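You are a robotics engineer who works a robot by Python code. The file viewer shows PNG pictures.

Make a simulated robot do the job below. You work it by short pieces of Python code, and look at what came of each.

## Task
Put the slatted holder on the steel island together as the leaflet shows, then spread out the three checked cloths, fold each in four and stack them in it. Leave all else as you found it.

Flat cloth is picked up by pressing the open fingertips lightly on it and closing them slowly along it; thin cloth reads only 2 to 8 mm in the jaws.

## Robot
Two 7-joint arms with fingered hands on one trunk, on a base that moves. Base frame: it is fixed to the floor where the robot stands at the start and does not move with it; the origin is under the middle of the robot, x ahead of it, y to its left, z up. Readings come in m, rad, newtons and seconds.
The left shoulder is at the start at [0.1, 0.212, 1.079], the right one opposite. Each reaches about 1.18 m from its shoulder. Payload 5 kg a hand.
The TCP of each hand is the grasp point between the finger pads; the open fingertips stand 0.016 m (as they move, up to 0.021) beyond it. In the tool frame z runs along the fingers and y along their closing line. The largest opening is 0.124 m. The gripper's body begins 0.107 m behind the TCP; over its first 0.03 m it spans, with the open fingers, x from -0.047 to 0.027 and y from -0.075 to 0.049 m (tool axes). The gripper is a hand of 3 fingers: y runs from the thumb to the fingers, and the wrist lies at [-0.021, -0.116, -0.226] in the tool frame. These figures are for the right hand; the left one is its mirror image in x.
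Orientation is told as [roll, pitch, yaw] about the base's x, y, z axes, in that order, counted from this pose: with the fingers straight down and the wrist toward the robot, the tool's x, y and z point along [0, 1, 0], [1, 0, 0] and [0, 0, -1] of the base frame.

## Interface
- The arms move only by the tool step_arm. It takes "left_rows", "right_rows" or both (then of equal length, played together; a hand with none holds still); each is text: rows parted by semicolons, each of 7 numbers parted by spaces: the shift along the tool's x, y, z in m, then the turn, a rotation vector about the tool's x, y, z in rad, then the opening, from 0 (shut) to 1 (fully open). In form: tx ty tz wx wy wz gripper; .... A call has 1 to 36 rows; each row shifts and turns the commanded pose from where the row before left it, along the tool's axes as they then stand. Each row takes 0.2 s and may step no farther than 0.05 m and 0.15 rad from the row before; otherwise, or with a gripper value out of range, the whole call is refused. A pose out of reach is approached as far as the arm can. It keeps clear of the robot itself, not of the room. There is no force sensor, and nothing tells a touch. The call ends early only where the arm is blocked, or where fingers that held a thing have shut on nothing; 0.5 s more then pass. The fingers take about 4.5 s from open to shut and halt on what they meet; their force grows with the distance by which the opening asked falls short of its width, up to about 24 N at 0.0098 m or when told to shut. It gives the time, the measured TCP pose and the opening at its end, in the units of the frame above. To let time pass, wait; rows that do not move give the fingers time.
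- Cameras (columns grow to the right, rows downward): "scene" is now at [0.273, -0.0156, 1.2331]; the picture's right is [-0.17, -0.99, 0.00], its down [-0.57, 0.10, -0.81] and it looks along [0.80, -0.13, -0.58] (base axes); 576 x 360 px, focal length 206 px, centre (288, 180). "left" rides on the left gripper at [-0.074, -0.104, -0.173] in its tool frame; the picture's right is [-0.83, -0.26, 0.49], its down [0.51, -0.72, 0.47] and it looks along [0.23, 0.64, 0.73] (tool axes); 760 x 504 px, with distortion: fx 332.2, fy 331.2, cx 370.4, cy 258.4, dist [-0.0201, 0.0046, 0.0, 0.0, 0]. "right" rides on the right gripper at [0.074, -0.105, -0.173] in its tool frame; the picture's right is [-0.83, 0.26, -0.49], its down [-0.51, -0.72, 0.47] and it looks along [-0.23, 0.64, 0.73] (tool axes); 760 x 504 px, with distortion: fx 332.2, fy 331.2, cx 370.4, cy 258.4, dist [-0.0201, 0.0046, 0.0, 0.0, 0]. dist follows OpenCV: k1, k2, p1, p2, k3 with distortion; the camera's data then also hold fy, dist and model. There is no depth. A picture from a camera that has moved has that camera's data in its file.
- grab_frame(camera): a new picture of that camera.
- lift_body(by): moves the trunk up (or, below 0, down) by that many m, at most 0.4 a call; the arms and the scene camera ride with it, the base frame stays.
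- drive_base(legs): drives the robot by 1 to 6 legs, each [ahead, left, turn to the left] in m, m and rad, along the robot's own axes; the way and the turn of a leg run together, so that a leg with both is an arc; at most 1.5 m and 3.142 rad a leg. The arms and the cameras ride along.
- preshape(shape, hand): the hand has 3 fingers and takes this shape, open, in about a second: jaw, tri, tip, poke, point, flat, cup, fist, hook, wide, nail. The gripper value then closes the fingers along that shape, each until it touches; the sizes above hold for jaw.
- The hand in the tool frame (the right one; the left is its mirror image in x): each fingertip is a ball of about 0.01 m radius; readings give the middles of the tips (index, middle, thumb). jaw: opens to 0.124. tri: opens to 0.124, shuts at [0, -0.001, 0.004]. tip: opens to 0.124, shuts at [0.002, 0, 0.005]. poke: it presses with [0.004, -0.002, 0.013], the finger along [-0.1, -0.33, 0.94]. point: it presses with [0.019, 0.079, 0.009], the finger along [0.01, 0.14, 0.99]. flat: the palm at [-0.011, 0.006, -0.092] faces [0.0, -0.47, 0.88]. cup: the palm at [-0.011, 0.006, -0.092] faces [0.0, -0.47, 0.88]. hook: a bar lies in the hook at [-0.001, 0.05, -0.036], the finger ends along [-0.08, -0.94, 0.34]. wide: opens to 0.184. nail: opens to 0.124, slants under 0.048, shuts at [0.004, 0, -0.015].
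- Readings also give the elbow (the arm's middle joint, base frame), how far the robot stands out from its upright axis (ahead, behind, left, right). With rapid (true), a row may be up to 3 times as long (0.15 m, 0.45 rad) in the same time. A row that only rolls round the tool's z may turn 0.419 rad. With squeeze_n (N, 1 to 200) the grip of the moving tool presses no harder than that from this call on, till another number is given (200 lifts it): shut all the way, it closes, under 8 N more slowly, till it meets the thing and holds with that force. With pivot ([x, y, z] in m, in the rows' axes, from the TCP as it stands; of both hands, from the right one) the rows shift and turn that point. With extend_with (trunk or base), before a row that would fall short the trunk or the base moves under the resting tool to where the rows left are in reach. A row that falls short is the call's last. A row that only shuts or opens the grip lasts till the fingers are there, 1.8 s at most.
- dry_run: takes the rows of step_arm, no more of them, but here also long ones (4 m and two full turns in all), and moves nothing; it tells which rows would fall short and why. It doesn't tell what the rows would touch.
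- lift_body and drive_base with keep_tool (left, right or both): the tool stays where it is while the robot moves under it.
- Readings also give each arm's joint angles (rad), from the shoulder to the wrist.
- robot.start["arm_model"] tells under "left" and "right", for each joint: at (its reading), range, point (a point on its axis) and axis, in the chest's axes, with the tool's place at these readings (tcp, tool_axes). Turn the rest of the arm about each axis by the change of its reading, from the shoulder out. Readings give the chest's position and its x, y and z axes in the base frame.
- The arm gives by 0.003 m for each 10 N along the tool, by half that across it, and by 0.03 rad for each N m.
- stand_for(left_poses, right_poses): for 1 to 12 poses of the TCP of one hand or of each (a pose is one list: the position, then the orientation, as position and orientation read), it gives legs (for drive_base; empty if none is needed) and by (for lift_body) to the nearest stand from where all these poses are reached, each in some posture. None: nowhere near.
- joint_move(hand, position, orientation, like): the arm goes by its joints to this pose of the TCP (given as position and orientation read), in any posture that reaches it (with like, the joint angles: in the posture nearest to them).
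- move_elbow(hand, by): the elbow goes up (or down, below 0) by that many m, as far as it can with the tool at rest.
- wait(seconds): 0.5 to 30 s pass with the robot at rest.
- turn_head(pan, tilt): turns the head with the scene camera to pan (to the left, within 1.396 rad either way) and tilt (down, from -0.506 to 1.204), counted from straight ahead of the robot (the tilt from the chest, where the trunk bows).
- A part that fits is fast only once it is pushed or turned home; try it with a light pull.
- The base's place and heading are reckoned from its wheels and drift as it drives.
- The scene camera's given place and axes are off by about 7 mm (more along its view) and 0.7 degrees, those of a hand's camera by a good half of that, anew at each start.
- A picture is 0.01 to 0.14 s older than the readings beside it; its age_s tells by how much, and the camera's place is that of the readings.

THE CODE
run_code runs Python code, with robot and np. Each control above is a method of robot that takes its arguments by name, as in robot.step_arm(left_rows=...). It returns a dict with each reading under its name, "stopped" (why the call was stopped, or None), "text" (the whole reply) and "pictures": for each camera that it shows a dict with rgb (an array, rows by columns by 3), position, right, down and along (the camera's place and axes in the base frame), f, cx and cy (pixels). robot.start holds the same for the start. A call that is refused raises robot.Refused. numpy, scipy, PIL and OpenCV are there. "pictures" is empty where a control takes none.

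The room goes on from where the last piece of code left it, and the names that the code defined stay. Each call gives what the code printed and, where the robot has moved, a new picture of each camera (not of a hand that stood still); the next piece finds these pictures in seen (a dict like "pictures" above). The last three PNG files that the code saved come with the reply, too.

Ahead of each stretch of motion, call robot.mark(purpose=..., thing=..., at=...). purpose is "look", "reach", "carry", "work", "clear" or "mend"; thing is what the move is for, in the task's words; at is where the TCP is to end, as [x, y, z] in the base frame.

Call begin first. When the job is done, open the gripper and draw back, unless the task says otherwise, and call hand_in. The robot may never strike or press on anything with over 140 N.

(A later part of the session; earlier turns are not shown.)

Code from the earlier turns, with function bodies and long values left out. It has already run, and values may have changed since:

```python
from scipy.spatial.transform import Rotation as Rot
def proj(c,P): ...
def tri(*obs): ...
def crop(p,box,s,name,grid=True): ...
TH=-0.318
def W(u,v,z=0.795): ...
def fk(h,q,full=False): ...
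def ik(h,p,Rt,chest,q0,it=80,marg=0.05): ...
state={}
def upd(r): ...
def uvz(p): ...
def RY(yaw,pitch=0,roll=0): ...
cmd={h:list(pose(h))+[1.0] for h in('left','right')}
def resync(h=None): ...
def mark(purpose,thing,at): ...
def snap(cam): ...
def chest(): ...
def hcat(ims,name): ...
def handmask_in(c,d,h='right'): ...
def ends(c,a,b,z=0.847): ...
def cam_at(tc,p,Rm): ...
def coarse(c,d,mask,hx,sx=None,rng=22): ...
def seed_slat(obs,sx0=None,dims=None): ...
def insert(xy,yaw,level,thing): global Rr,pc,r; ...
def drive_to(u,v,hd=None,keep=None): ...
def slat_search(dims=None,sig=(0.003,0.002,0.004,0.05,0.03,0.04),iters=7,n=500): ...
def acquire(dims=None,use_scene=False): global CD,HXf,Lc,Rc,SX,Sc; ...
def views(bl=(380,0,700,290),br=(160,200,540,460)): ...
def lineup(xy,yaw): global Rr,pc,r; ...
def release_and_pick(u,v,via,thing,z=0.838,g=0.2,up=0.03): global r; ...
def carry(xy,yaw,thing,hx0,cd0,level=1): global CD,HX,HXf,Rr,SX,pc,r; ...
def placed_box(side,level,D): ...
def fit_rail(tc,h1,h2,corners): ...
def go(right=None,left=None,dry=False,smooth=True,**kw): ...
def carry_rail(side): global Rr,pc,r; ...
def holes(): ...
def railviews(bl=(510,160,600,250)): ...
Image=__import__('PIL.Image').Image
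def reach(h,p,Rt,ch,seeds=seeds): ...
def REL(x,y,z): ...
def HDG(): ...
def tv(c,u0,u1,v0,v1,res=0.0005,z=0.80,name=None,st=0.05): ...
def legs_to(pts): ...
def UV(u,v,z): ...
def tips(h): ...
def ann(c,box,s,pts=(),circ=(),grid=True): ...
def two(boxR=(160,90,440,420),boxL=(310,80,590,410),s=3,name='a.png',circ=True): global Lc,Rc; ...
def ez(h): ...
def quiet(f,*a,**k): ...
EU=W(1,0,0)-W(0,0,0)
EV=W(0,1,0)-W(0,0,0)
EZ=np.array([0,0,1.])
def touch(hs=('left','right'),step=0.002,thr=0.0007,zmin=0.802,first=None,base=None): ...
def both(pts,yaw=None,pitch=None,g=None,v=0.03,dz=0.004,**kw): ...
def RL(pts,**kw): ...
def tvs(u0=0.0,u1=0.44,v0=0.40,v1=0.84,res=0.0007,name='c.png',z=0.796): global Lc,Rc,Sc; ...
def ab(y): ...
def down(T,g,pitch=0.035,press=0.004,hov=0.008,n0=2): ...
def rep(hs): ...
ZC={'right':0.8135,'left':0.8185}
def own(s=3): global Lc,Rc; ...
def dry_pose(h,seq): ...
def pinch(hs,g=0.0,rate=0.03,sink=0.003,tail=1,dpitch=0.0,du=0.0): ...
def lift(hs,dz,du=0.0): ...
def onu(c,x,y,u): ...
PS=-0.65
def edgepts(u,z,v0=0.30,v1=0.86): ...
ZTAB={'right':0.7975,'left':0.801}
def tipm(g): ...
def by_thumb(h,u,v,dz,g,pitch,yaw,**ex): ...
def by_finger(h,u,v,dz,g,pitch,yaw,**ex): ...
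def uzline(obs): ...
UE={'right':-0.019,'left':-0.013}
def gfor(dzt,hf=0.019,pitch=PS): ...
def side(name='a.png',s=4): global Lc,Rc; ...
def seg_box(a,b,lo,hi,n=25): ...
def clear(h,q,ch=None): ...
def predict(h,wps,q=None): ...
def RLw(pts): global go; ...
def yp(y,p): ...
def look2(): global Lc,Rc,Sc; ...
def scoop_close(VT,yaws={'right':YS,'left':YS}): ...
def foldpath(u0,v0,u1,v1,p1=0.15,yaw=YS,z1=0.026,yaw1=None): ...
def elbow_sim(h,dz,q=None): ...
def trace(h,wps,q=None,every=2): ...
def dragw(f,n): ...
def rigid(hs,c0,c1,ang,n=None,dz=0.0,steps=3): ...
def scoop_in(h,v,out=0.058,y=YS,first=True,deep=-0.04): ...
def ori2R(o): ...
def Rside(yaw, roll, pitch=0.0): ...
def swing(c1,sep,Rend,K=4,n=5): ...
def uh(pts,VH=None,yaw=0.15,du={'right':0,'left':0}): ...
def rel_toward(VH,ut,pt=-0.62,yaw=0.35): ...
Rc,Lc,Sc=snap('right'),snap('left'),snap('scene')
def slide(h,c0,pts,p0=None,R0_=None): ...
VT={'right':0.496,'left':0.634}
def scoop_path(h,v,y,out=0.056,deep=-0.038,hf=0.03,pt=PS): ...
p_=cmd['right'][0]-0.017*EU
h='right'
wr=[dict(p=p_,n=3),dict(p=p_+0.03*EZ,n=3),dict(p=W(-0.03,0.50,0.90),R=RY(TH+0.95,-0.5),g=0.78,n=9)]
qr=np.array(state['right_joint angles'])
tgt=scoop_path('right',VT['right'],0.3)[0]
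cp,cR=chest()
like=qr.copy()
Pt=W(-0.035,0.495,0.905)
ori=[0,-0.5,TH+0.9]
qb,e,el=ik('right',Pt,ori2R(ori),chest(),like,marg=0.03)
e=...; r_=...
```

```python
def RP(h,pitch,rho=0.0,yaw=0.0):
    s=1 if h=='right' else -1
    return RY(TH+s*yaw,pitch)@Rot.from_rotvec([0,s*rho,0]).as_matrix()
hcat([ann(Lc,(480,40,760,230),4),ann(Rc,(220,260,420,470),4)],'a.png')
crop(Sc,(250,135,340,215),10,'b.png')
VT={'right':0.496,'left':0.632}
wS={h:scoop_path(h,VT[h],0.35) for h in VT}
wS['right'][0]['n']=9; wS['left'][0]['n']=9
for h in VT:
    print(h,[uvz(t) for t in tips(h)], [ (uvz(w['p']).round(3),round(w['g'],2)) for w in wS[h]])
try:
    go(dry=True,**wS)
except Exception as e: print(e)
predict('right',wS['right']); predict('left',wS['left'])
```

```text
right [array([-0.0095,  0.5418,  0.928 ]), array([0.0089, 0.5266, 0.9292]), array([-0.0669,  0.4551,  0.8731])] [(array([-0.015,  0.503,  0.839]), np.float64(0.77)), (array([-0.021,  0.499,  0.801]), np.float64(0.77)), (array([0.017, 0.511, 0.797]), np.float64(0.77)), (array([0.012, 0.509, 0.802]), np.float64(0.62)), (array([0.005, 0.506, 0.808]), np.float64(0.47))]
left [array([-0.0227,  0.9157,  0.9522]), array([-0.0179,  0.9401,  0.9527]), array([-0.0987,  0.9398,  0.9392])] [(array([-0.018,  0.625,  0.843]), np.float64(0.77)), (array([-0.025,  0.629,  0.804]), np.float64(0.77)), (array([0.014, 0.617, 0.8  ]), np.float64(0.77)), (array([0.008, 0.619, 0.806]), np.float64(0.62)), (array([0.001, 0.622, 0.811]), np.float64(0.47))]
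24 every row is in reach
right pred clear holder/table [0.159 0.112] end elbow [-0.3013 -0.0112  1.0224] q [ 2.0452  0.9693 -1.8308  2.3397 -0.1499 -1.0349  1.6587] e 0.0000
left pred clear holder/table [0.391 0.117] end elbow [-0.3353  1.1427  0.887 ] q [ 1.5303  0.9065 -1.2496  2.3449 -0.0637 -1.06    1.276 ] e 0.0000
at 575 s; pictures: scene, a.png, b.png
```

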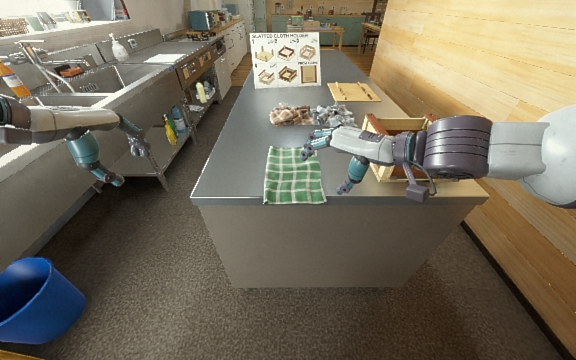

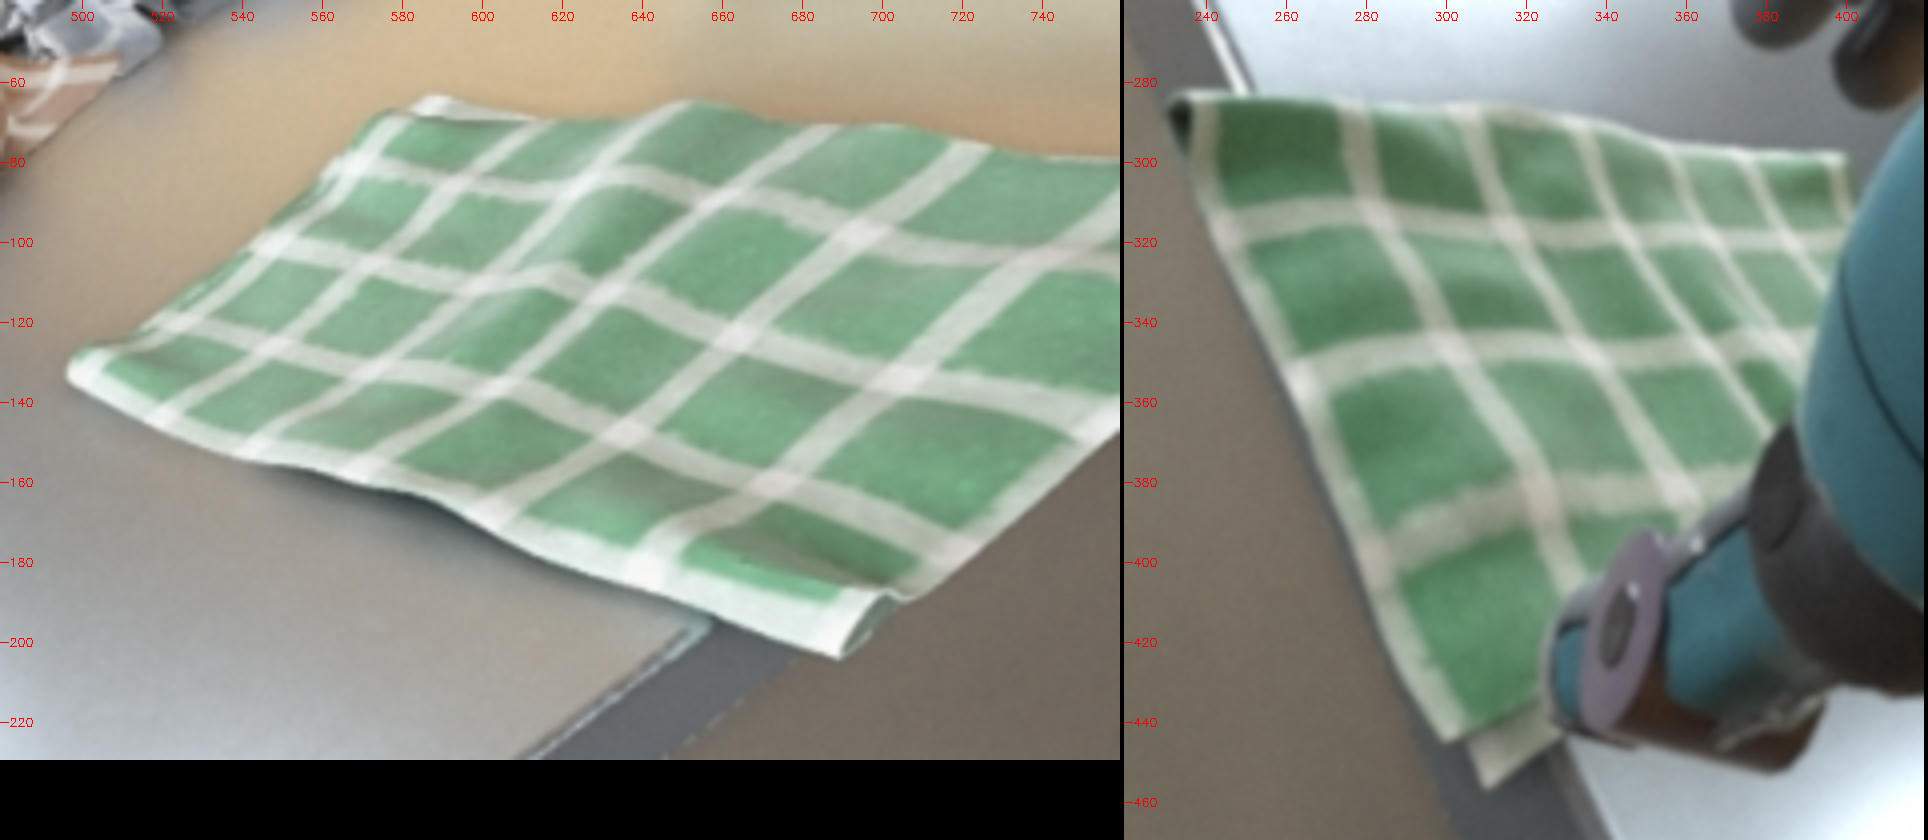

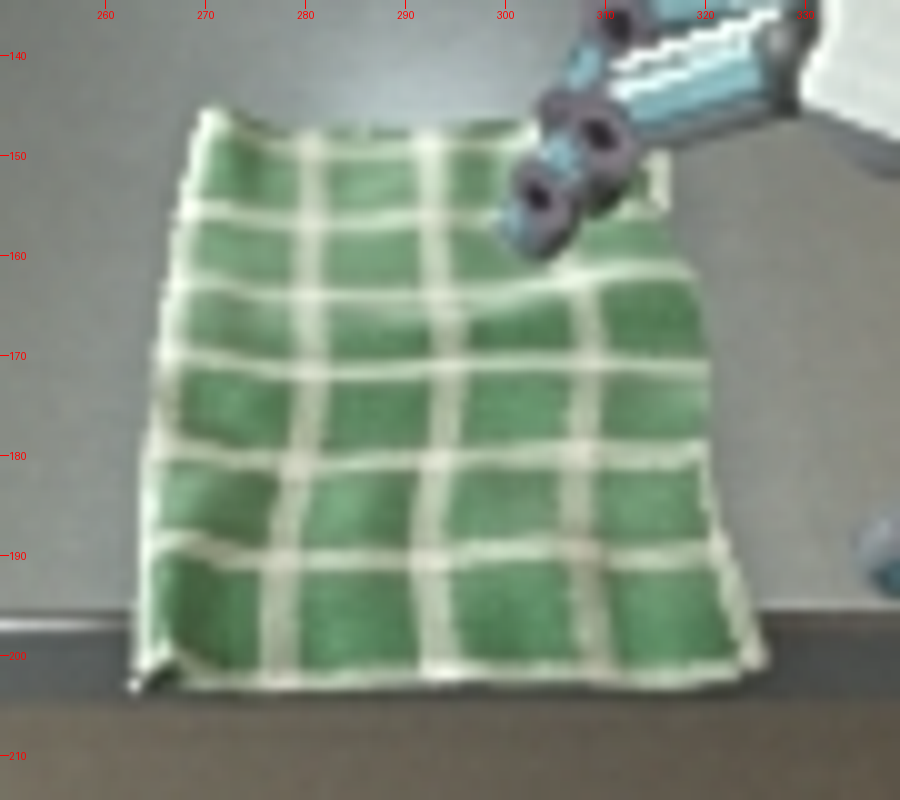

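```python
wS={h:scoop_path(h,VT[h],0.35,deep=-0.034) for h in VT}
for h in VT:
    wS[h][0]['n']=9; wS[h][-1]['n']=3; wS[h][-2]['n']=2
    wS[h][3]=by_thumb(h,UE[h]-0.0145,VT[h],-0.026,gfor(-0.026,0.03),PS,0.35,n=2)
    wS[h][4]=by_thumb(h,UE[h]-0.0145,VT[h],-0.016,gfor(-0.016,0.03),PS,0.35,n=3)
    wS[h][2]=by_thumb(h,UE[h]-0.0165,VT[h],-0.034,gfor(-0.034,0.03),PS,0.35,n=4)
mark('reach','green cloth',wS['right'][-1]['p'])
quiet(go,**wS); rep(VT); look2()
```

```text
right uvz [0.0043 0.5066 0.8075] ez -0.0003 open 0.0669 [[0.0077, 0.0379, 0.0043], [-0.0154, 0.0405, 0.0041], [-0.0004, -0.0483, 0.0042]] [-0.001   0.0006 -0.0008]
left uvz [0.001  0.6251 0.8092] ez -0.0021 open 0.0598 [[-0.0084, 0.0384, 0.0051], [0.0155, 0.0402, 0.0046], [0.0, -0.0417, 0.0044]] [ 0.006   0.0068 -0.0024]
right [array([0.0324, 0.5251, 0.827 ]), array([0.0422, 0.5041, 0.8288]), array([-0.0292,  0.4939,  0.7749])]
left [array([0.0299, 0.6057, 0.8281]), array([0.0391, 0.6278, 0.8297]), array([-0.0279,  0.6355,  0.7806])]
at 580 s; pictures: scene, right, left, a.png, b.png, c.png
```

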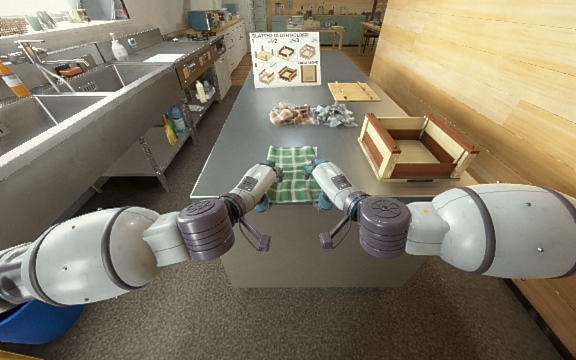

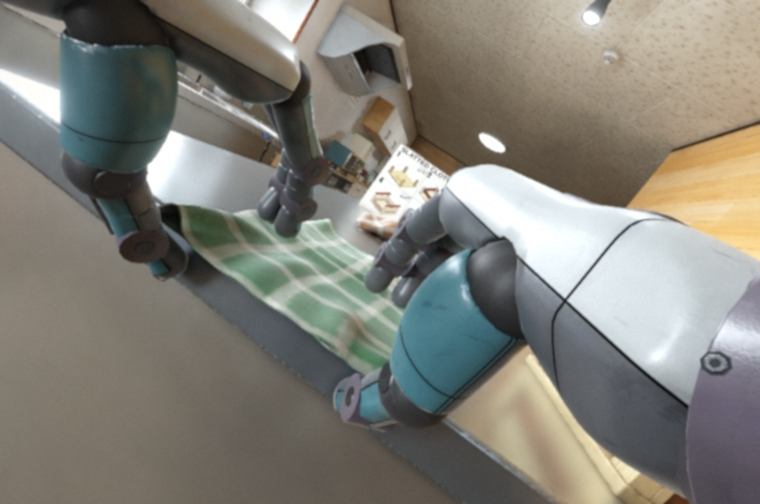

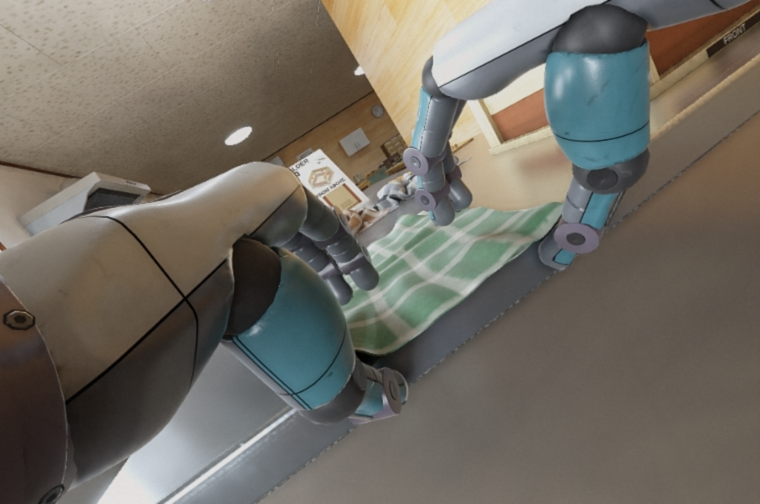

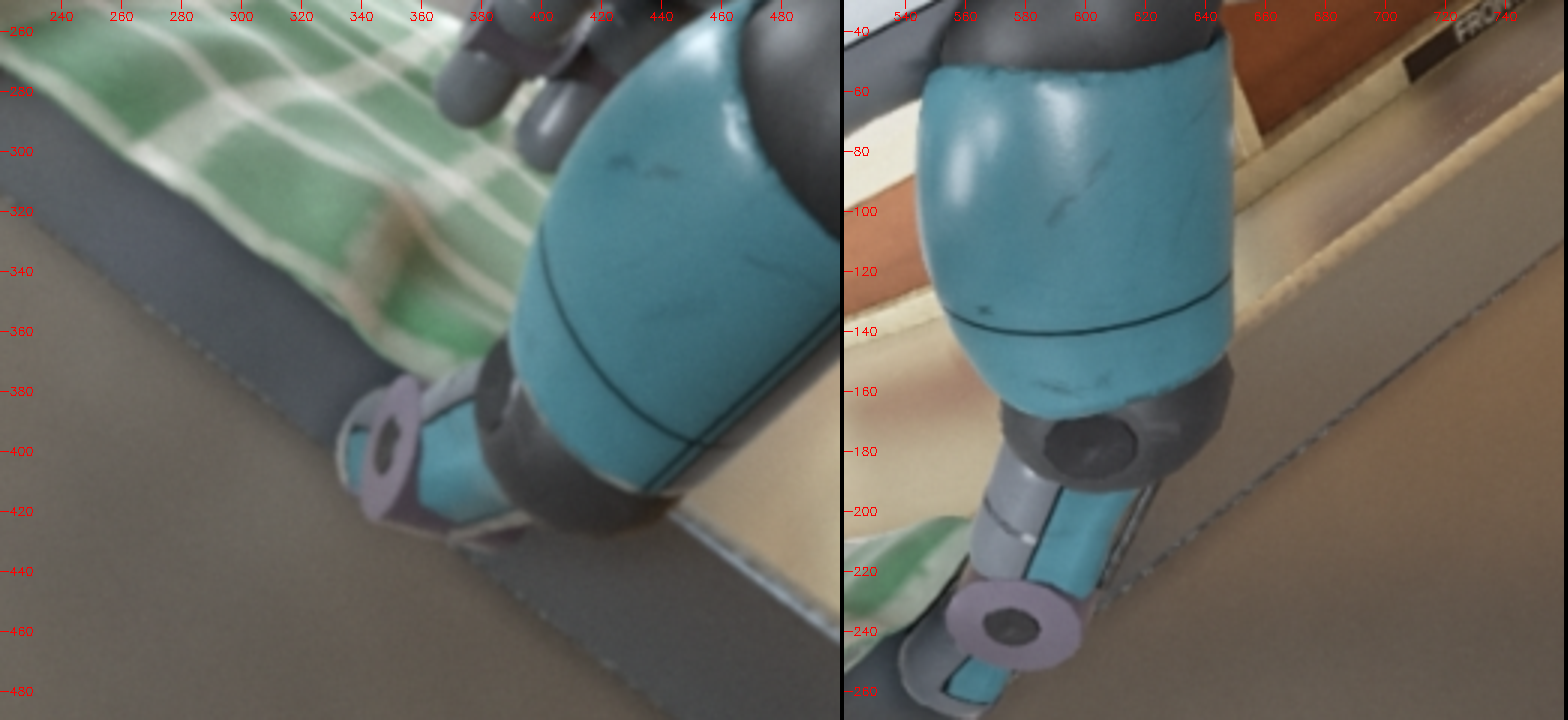

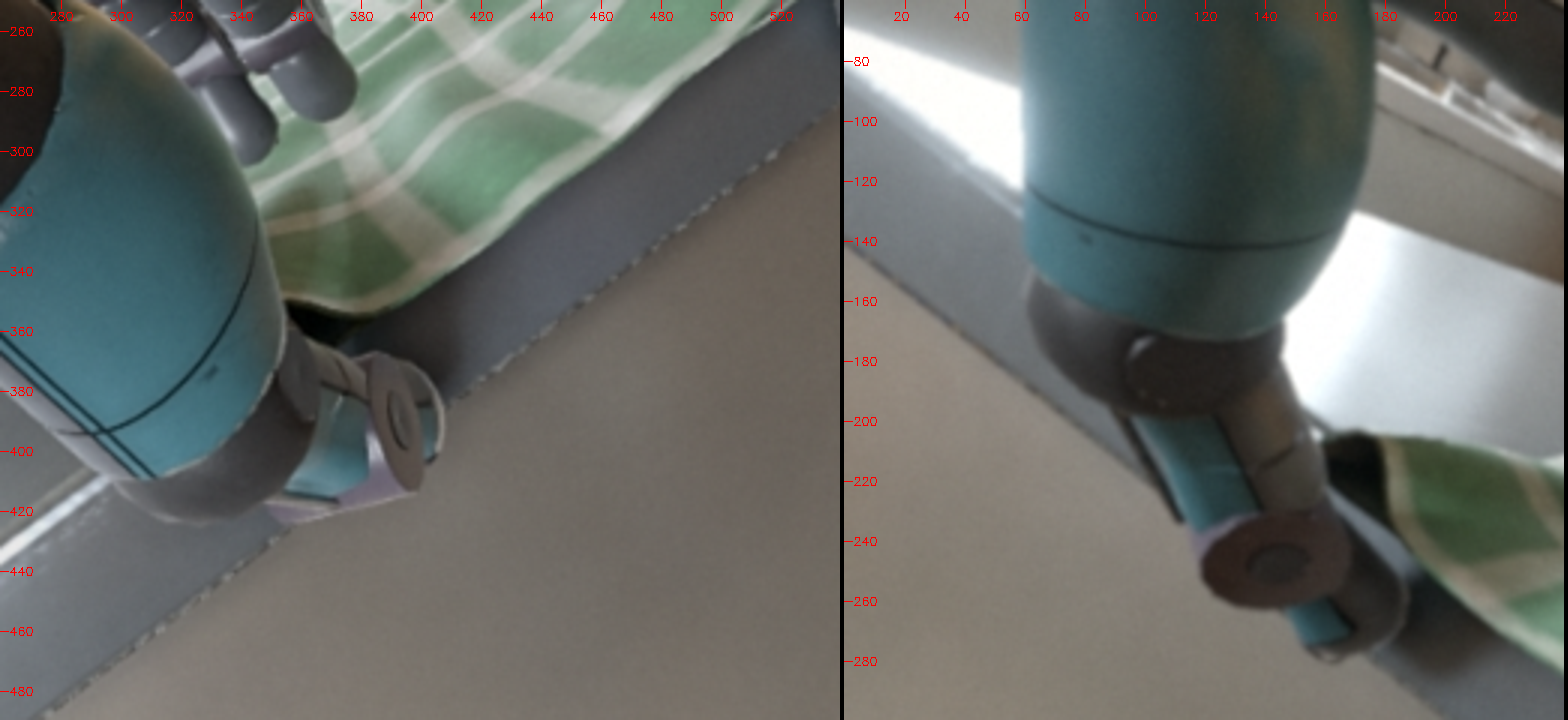

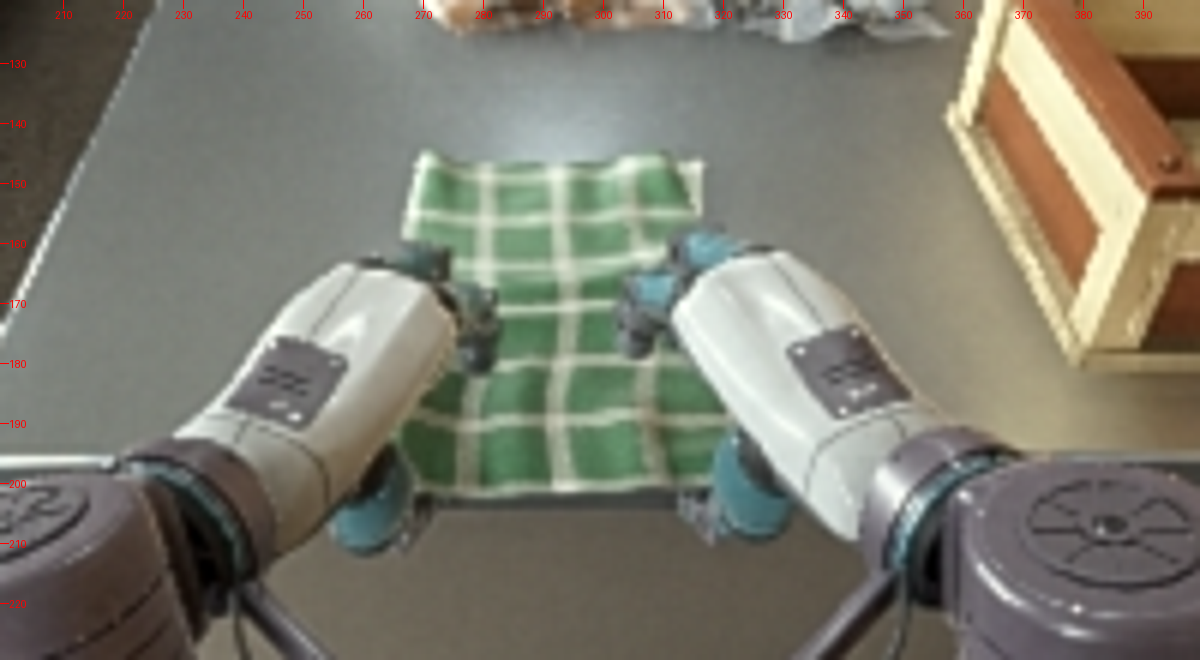

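```python
r_=robot.grab_frame(camera='scene'); print(r_.keys())
upd(r_); rep(VT)
for h in VT: print([uvz(t) for t in tips(h)])
print(r_['text'][:1500])
```

```text
dict_keys(['stopped', 'text', 'taken', 'pictures'])
right uvz [0.0043 0.5066 0.8075] ez -0.0003 open 0.0669 [[0.0077, 0.0379, 0.0043], [-0.0154, 0.0405, 0.0041], [-0.0004, -0.0483, 0.0042]] [-0.001   0.0006 -0.0008]
left uvz [0.001  0.6251 0.8092] ez -0.0021 open 0.0598 [[-0.0084, 0.0384, 0.0051], [0.0155, 0.0402, 0.0046], [0.0, -0.0417, 0.0044]] [ 0.006   0.0068 -0.0024]
[array([0.0324, 0.5251, 0.827 ]), array([0.0422, 0.5041, 0.8288]), array([-0.0292,  0.4939,  0.7749])]
[array([0.0299, 0.6057, 0.8281]), array([0.0391, 0.6278, 0.8297]), array([-0.0279,  0.6355,  0.7806])]
taken
at 580 s; pictures: none, as the robot has not moved
```

```python
def fresh():
    r_=robot.dry_run(right_rows='0 0 0 0 0 0 %.3f'%cmd['right'][2]); upd(r_); return r_
r_=fresh(); print(r_.keys()); rep(VT)
for h in VT: print([uvz(t) for t in tips(h)])
Rc,Lc,Sc=snap('right'),snap('left'),snap('scene')
T=tips('right')
edge=[W(UE['right'],v,z) for v in np.arange(0.44,0.66,0.01) for z in (ZTAB['right'],ZTAB['right']-0.029)]
edgeL=[W(UE['left'],v,z) for v in np.arange(0.44,0.66,0.01) for z in (ZTAB['left'],ZTAB['left']-0.029)]
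hcat([ann(Rc,(220,250,500,490),3,edge,[T[2]]),ann(Lc,(480,100,700,340),3,edgeL,[T[2]])],'a.png')
```

```text
dict_keys(['stopped', 'text', 'every row is in reach', 'right fingertips at the last pose, as now bent (base frame)', 'pictures'])
right uvz [0.0043 0.5066 0.8075] ez -0.0003 open 0.0669 [[0.0077, 0.0379, 0.0043], [-0.0154, 0.0405, 0.0041], [-0.0004, -0.0483, 0.0042]] [-0.001   0.0006 -0.0008]
left uvz [0.001  0.6251 0.8092] ez -0.0021 open 0.0598 [[-0.0084, 0.0384, 0.0051], [0.0155, 0.0402, 0.0046], [0.0, -0.0417, 0.0044]] [ 0.006   0.0068 -0.0024]
[array([0.0324, 0.5251, 0.827 ]), array([0.0422, 0.5041, 0.8288]), array([-0.0292,  0.4939,  0.7749])]
[array([0.0299, 0.6057, 0.8281]), array([0.0391, 0.6278, 0.8297]), array([-0.0279,  0.6355,  0.7806])]
at 580 s; pictures: scene, a.png
```

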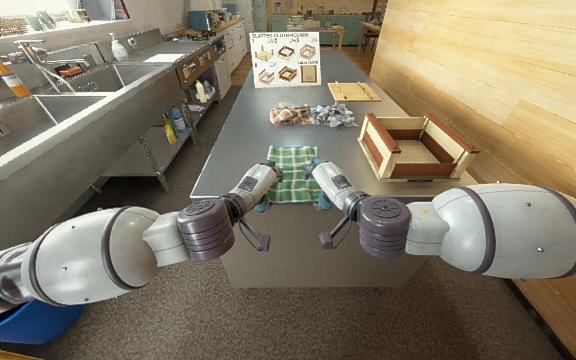

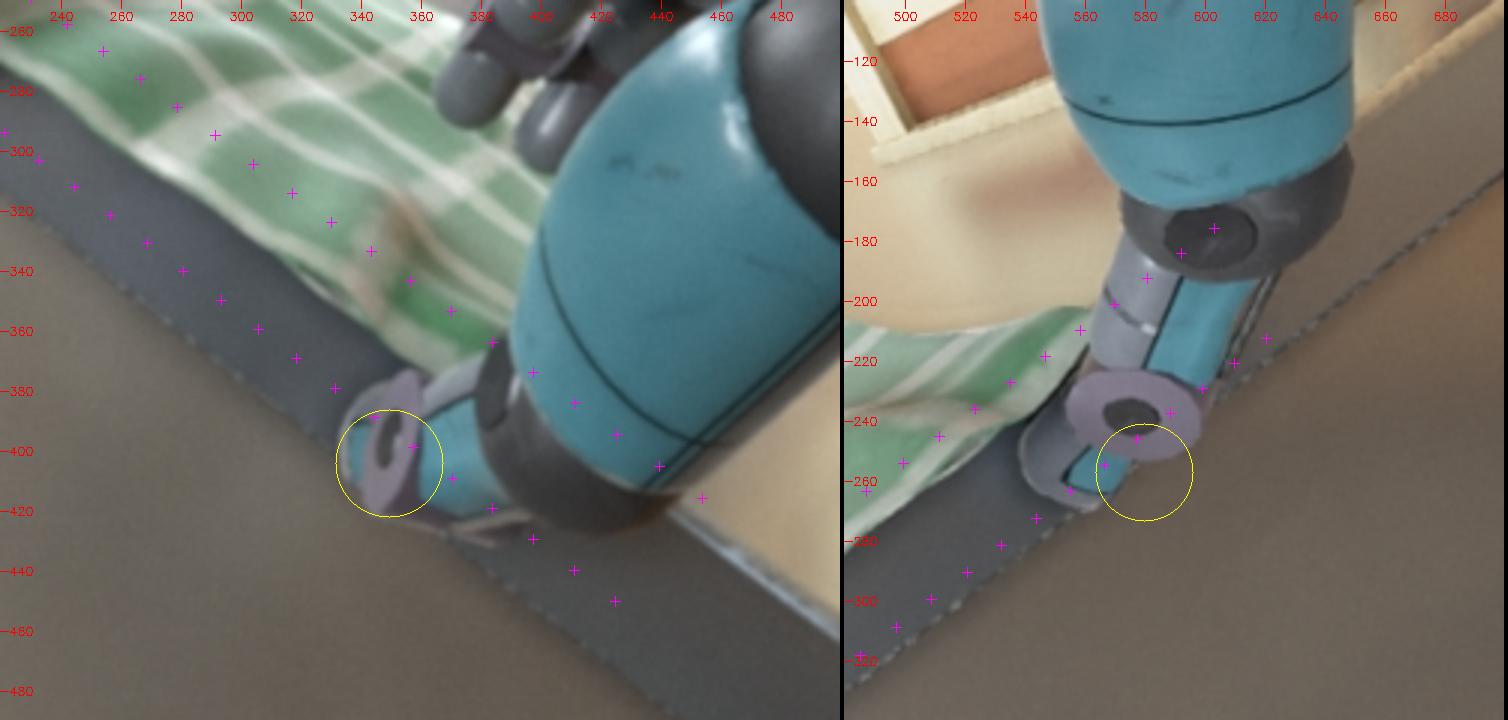

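```python
print([uvz(np.array(t)) for t in r_['right fingertips at the last pose, as now bent (base frame)']])
hcat([ann(Rc,(400,380,560,504),6),ann(Rc,(0,130,160,254),6)],'a.png')
hcat([ann(Lc,(150,380,310,504),6),ann(Lc,(600,110,760,234),6)],'b.png')
```

```text
[array([0.0333, 0.5258, 0.826 ]), array([0.0417, 0.5033, 0.827 ]), array([-0.0263,  0.4956,  0.778 ])]
at 580 s; pictures: a.png, b.png
```

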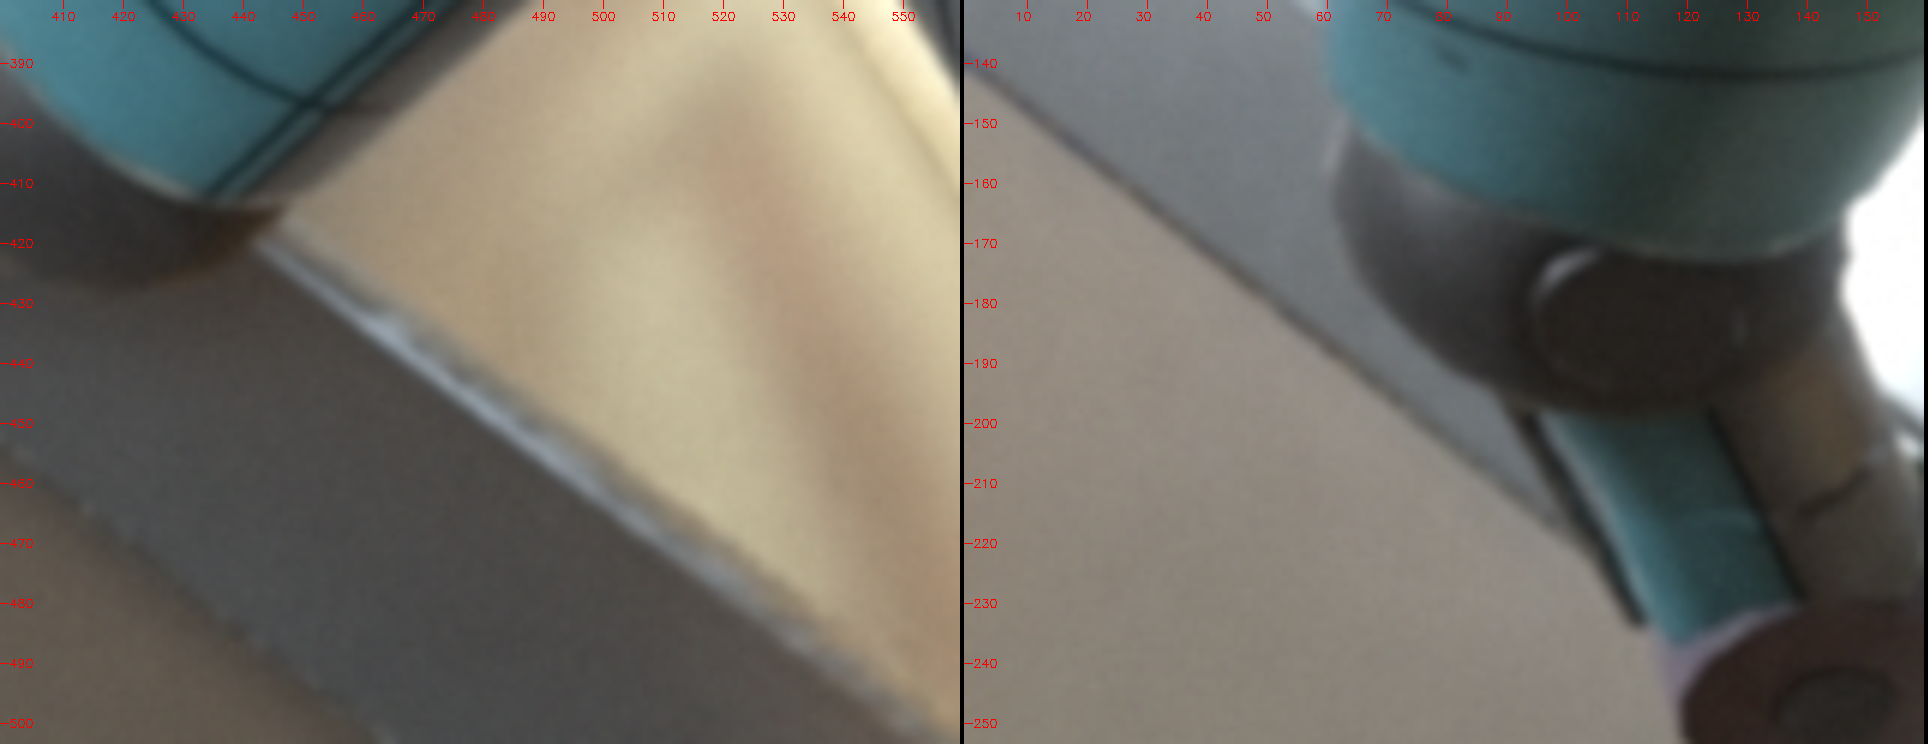

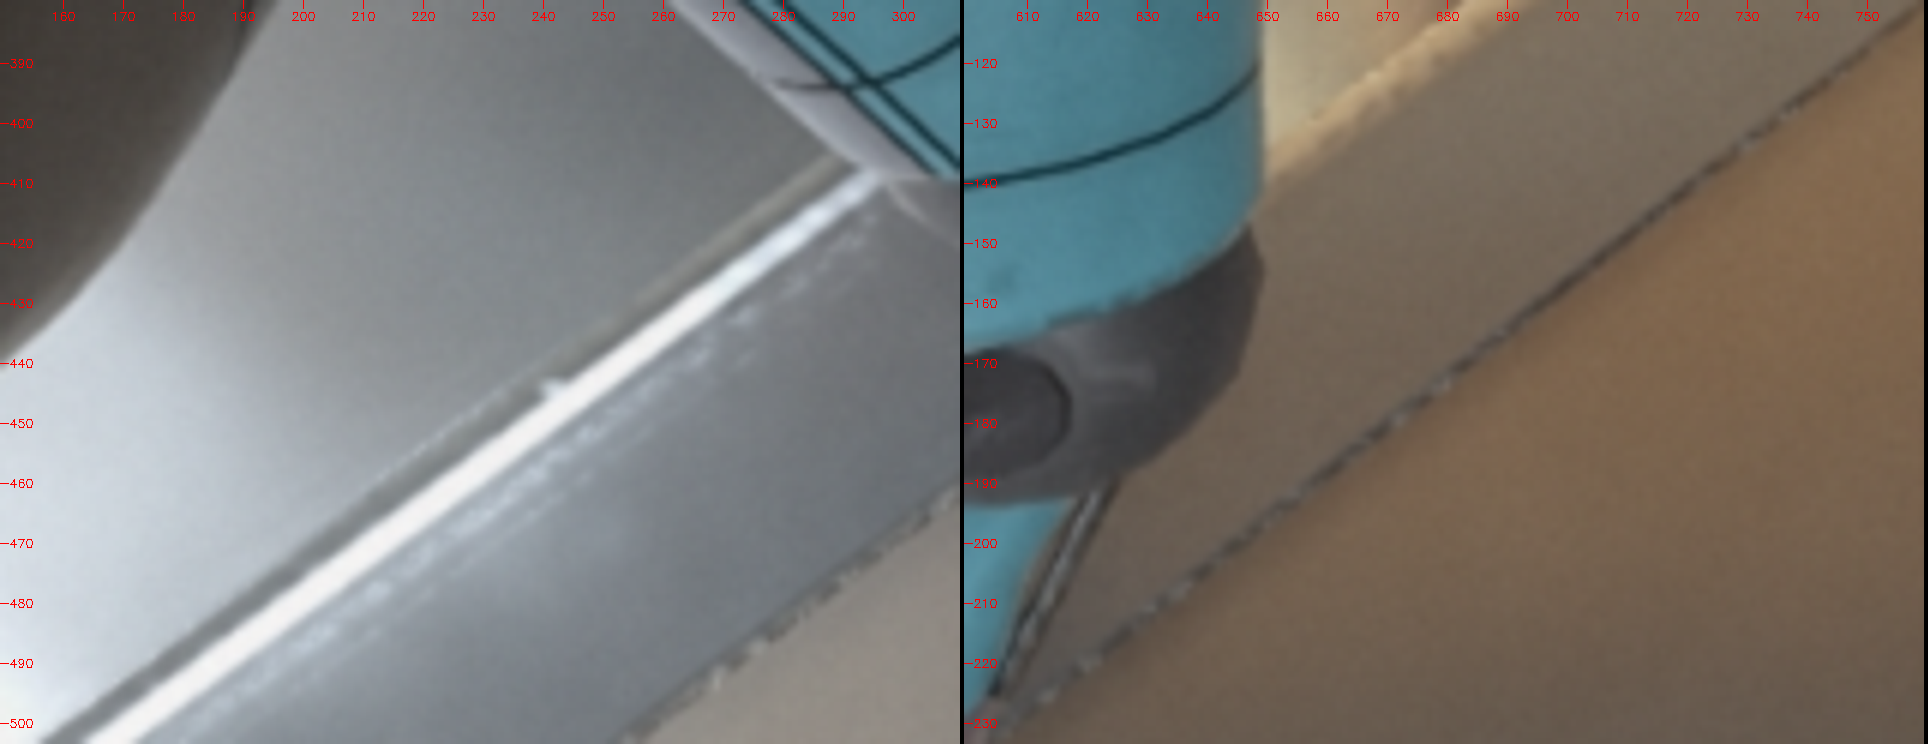

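```python
for nm,c,top,bot in (('R',Rc,[(450,423),(500,461),(550,500)],[(414,464),(464,502),(50,179.5),(10,148)]),('L',Lc,[(290,411),(230,455),(170,501),(655,136),(680,119)],[(300,468),(260,499),(680,173),(740,125)])):
    for u in (-0.02,-0.015,-0.01):
        print(nm,u,[onu(c,x,y,u)[1:].round(4) for x,y in top],[onu(c,x,y,u)[1:].round(4) for x,y in bot])
    print(uvz(c['position']))
# the right thumb's joint disc as seen by both cameras
print(tri((Rc,349,397),(Lc,575,238)))
print(tri((Rc,141,247),(Lc,394,389)))
print(state['right_joint angles'],state['left_joint angles'])
```

```text
R -0.02 [array([0.4429, 0.7974]), array([0.41 , 0.797]), array([0.3777, 0.7961])] [array([0.4435, 0.7638]), array([0.4093, 0.7639]), array([0.7419, 0.7638]), array([0.7822, 0.7637])]
R -0.015 [array([0.441, 0.795]), array([0.4072, 0.7946]), array([0.3739, 0.7937])] [array([0.4415, 0.7604]), array([0.4065, 0.7606]), array([0.7484, 0.7604]), array([0.7899, 0.7603])]
R -0.01 [array([0.4391, 0.7926]), array([0.4043, 0.7922]), array([0.3702, 0.7913])] [array([0.4396, 0.7571]), array([0.4036, 0.7573]), array([0.7549, 0.7571]), array([0.7975, 0.757 ])]
[-0.1974  0.5109  0.8827]
L -0.02 [array([0.6858, 0.8042]), array([0.7255, 0.8045]), array([0.7646, 0.8038]), array([0.3993, 0.8043]), array([0.3762, 0.8031])] [array([0.7022, 0.7721]), array([0.73  , 0.7719]), array([0.3927, 0.7718]), array([0.3321, 0.7723])]
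L -0.015 [array([0.6877, 0.8019]), array([0.7285, 0.8022]), array([0.7687, 0.8015]), array([0.3932, 0.802 ]), array([0.3695, 0.8009])] [array([0.7046, 0.769 ]), array([0.7331, 0.7687]), array([0.3864, 0.7687]), array([0.3242, 0.7692])]
L -0.01 [array([0.6895, 0.7997]), array([0.7314, 0.8   ]), array([0.7727, 0.7993]), array([0.3871, 0.7998]), array([0.3628, 0.7986])] [array([0.7069, 0.7658]), array([0.7362, 0.7656]), array([0.3802, 0.7655]), array([0.3163, 0.766 ])]
[-0.2005  0.6185  0.8855]
(array([0.7521, 0.2824, 0.7895]), [0.0035, 0.0035])
(array([0.782 , 0.4115, 0.7916]), [0.0033, 0.0033])
[2.037, 0.972, -1.815, 2.344, -0.147, -1.035, 1.648] [1.529, 0.909, -1.244, 2.349, -0.058, -1.07, 1.269]
at 580 s; pictures: none, as the robot has not moved
```

```python
rl=robot.dry_run(left_rows='0 0 0 0 0 0 %.3f'%cmd['left'][2])
TL=np.array(rl['left fingertips at the last pose, as now bent (base frame)']); TR=np.array(r_['right fingertips at the last pose, as now bent (base frame)'])
print([uvz(t) for t in TL],[uvz(t) for t in TR])
hcat([ann(Lc,(400,170,620,290),5,(),TR),ann(Lc,(320,240,440,440),4,(),TL)],'a.png')
hcat([ann(Rc,(100,170,330,300),5,(),TL),ann(Rc,(320,240,440,440),4,(),TR)],'b.png')
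```

```text
[array([0.0301, 0.6058, 0.829 ]), array([0.0378, 0.6273, 0.829 ]), array([-0.028 ,  0.6351,  0.782 ])] [array([0.0333, 0.5258, 0.826 ]), array([0.0417, 0.5033, 0.827 ]), array([-0.0263,  0.4956,  0.778 ])]
at 580 s; pictures: scene, a.png, b.png
```

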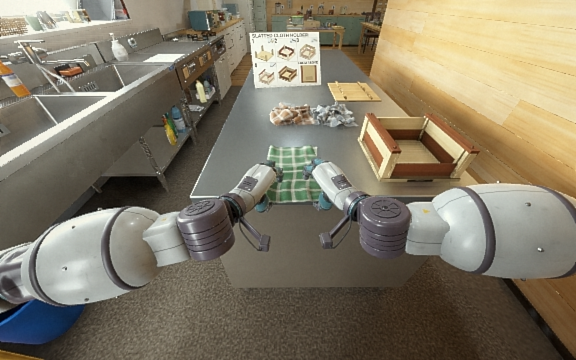

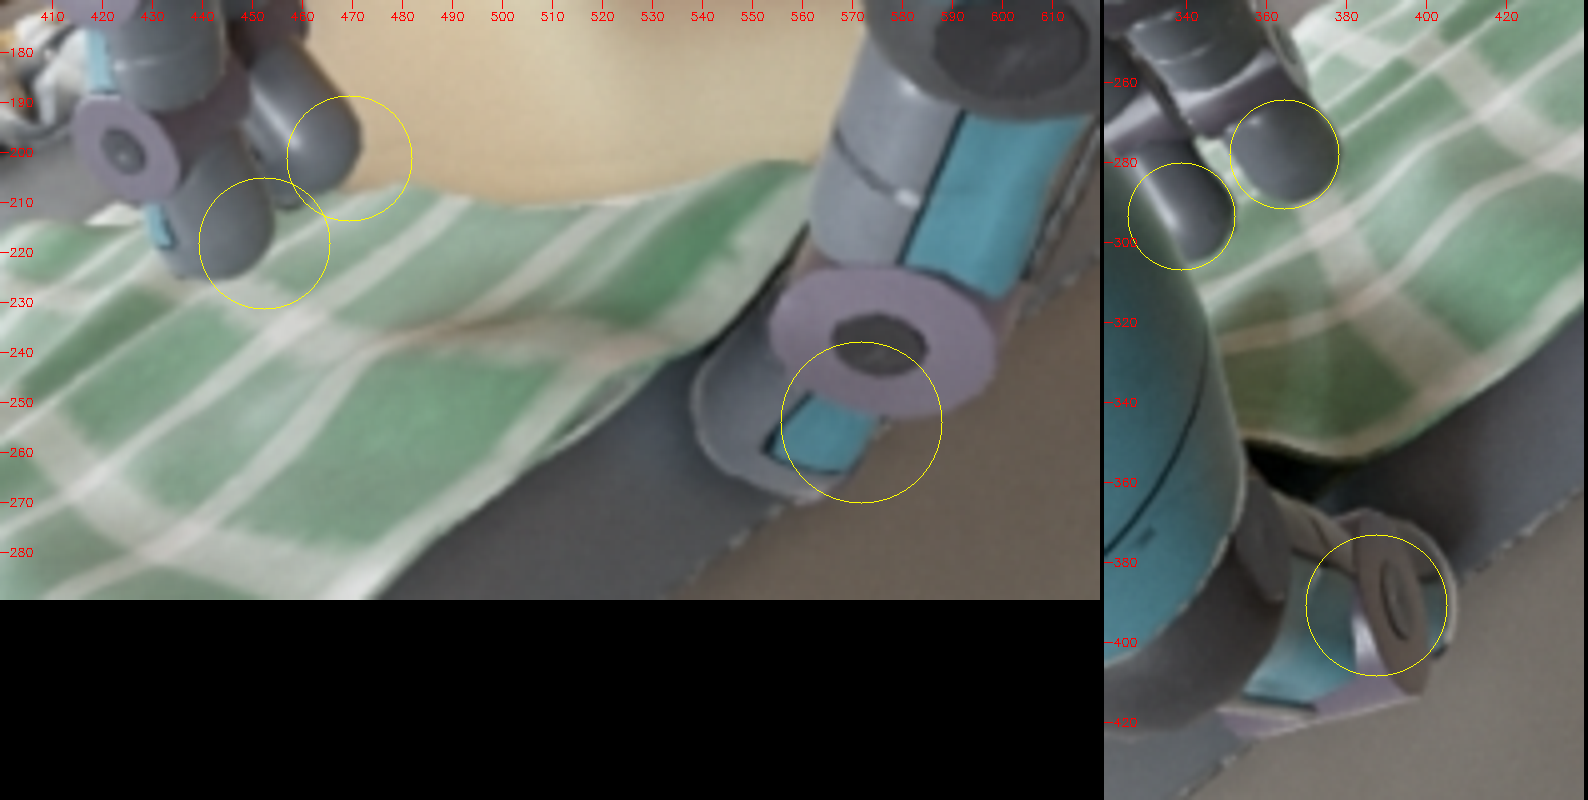

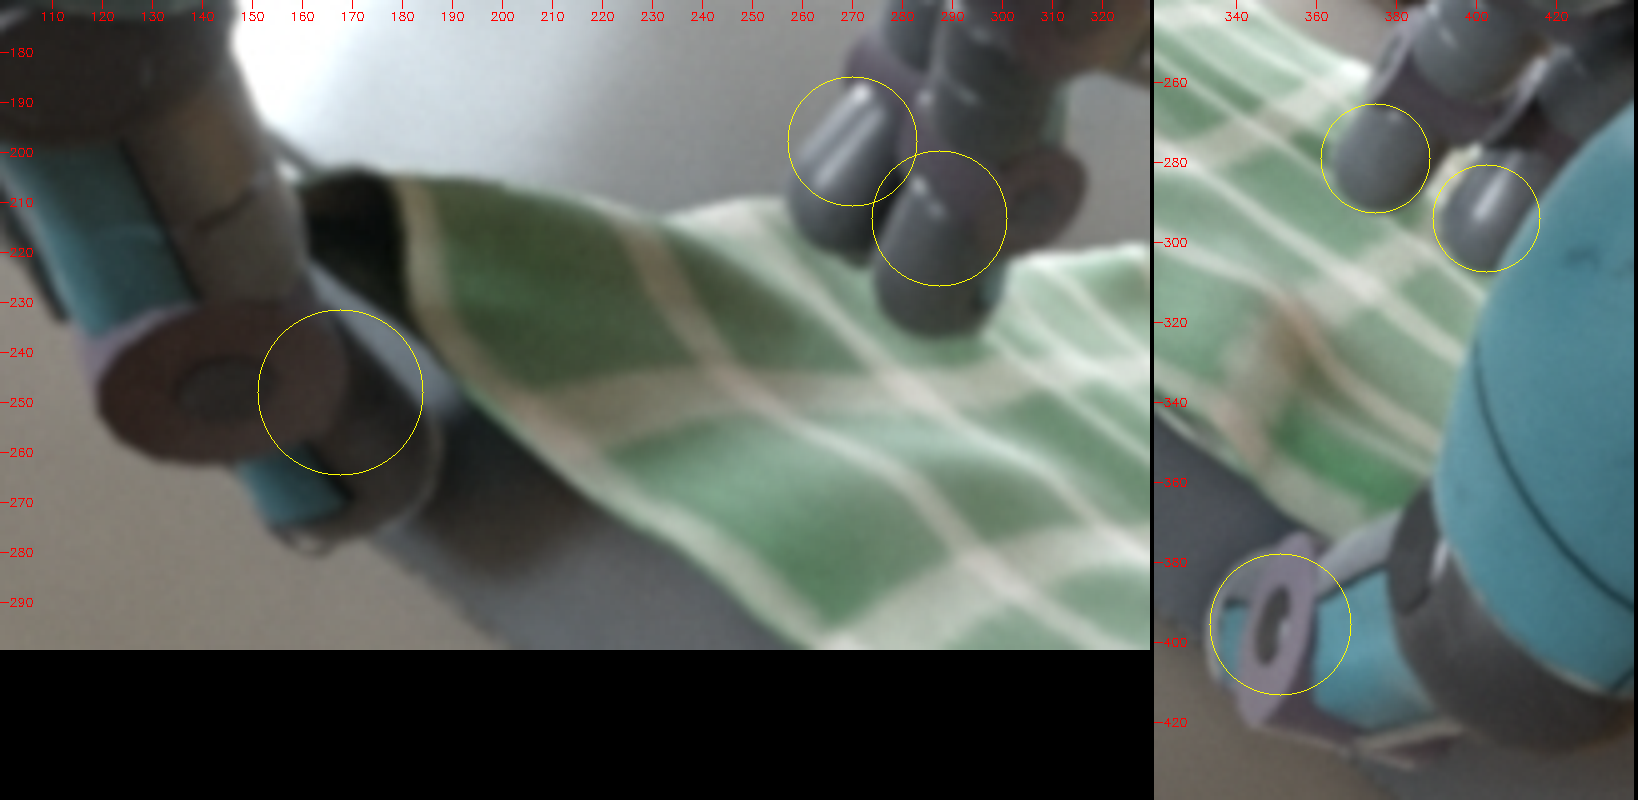

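```python
from scipy.optimize import least_squares
oL=np.array([(441,212),(459,198),(554,252)]); oR=np.array([(288,224),(270,209),(170,260)])
def res_(d):
    D=d[0]*EU+d[1]*EV+d[2]*EZ
    return np.r_[(proj(Lc,TR-D)-oL).ravel(),(proj(Rc,TL+D)-oR).ravel()]
s_=least_squares(res_,[0,0,0]); print(s_.x,s_.fun.round(1))
```

```text
[-0.0022 -0.0059 -0.0063] [-0.3  3.8 -0.8  0.8  3.6 -0.9  0.1  0.8  0.5 -0.1 -2.5  2.6]
at 580 s; pictures: none, as the robot has not moved
```

```python
UE['right']=-0.0152; ZTAB['right']=0.795; ZC['right']=0.8118
VT={'right':0.495,'left':0.633}
w=scoop_close(VT)
mark('reach','green cloth',w['right'][-2]['p'])
quiet(go,smooth=False,**w); rep(VT); look2()
```

```text
right uvz [-0.0226  0.4994  0.8086] ez 0.0016 open 0.0053 [[0.0074, 0.0114, 0.0047], [-0.0147, 0.0101, 0.0028], [0.0013, -0.0078, 0.0016]] [-0.005   0.0037 -0.006 ]
left uvz [-0.0203  0.6317  0.8135] ez 0.0005 open 0.0068 [[-0.008, 0.014, 0.0049], [0.0154, 0.009, 0.0028], [-0.0024, -0.0067, 0.0014]] [-0.005  -0.0025 -0.0008]
right [array([-0.0138,  0.5106,  0.8106]), array([-0.008 ,  0.4891,  0.8115]), array([-0.0284,  0.4986,  0.8031])]
left [array([-0.0095,  0.6192,  0.8167]), array([-0.0065,  0.643 ,  0.8158]), array([-0.0258,  0.6312,  0.8088])]
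at 584 s; pictures: scene, right, left, a.png, b.png, c.png
```

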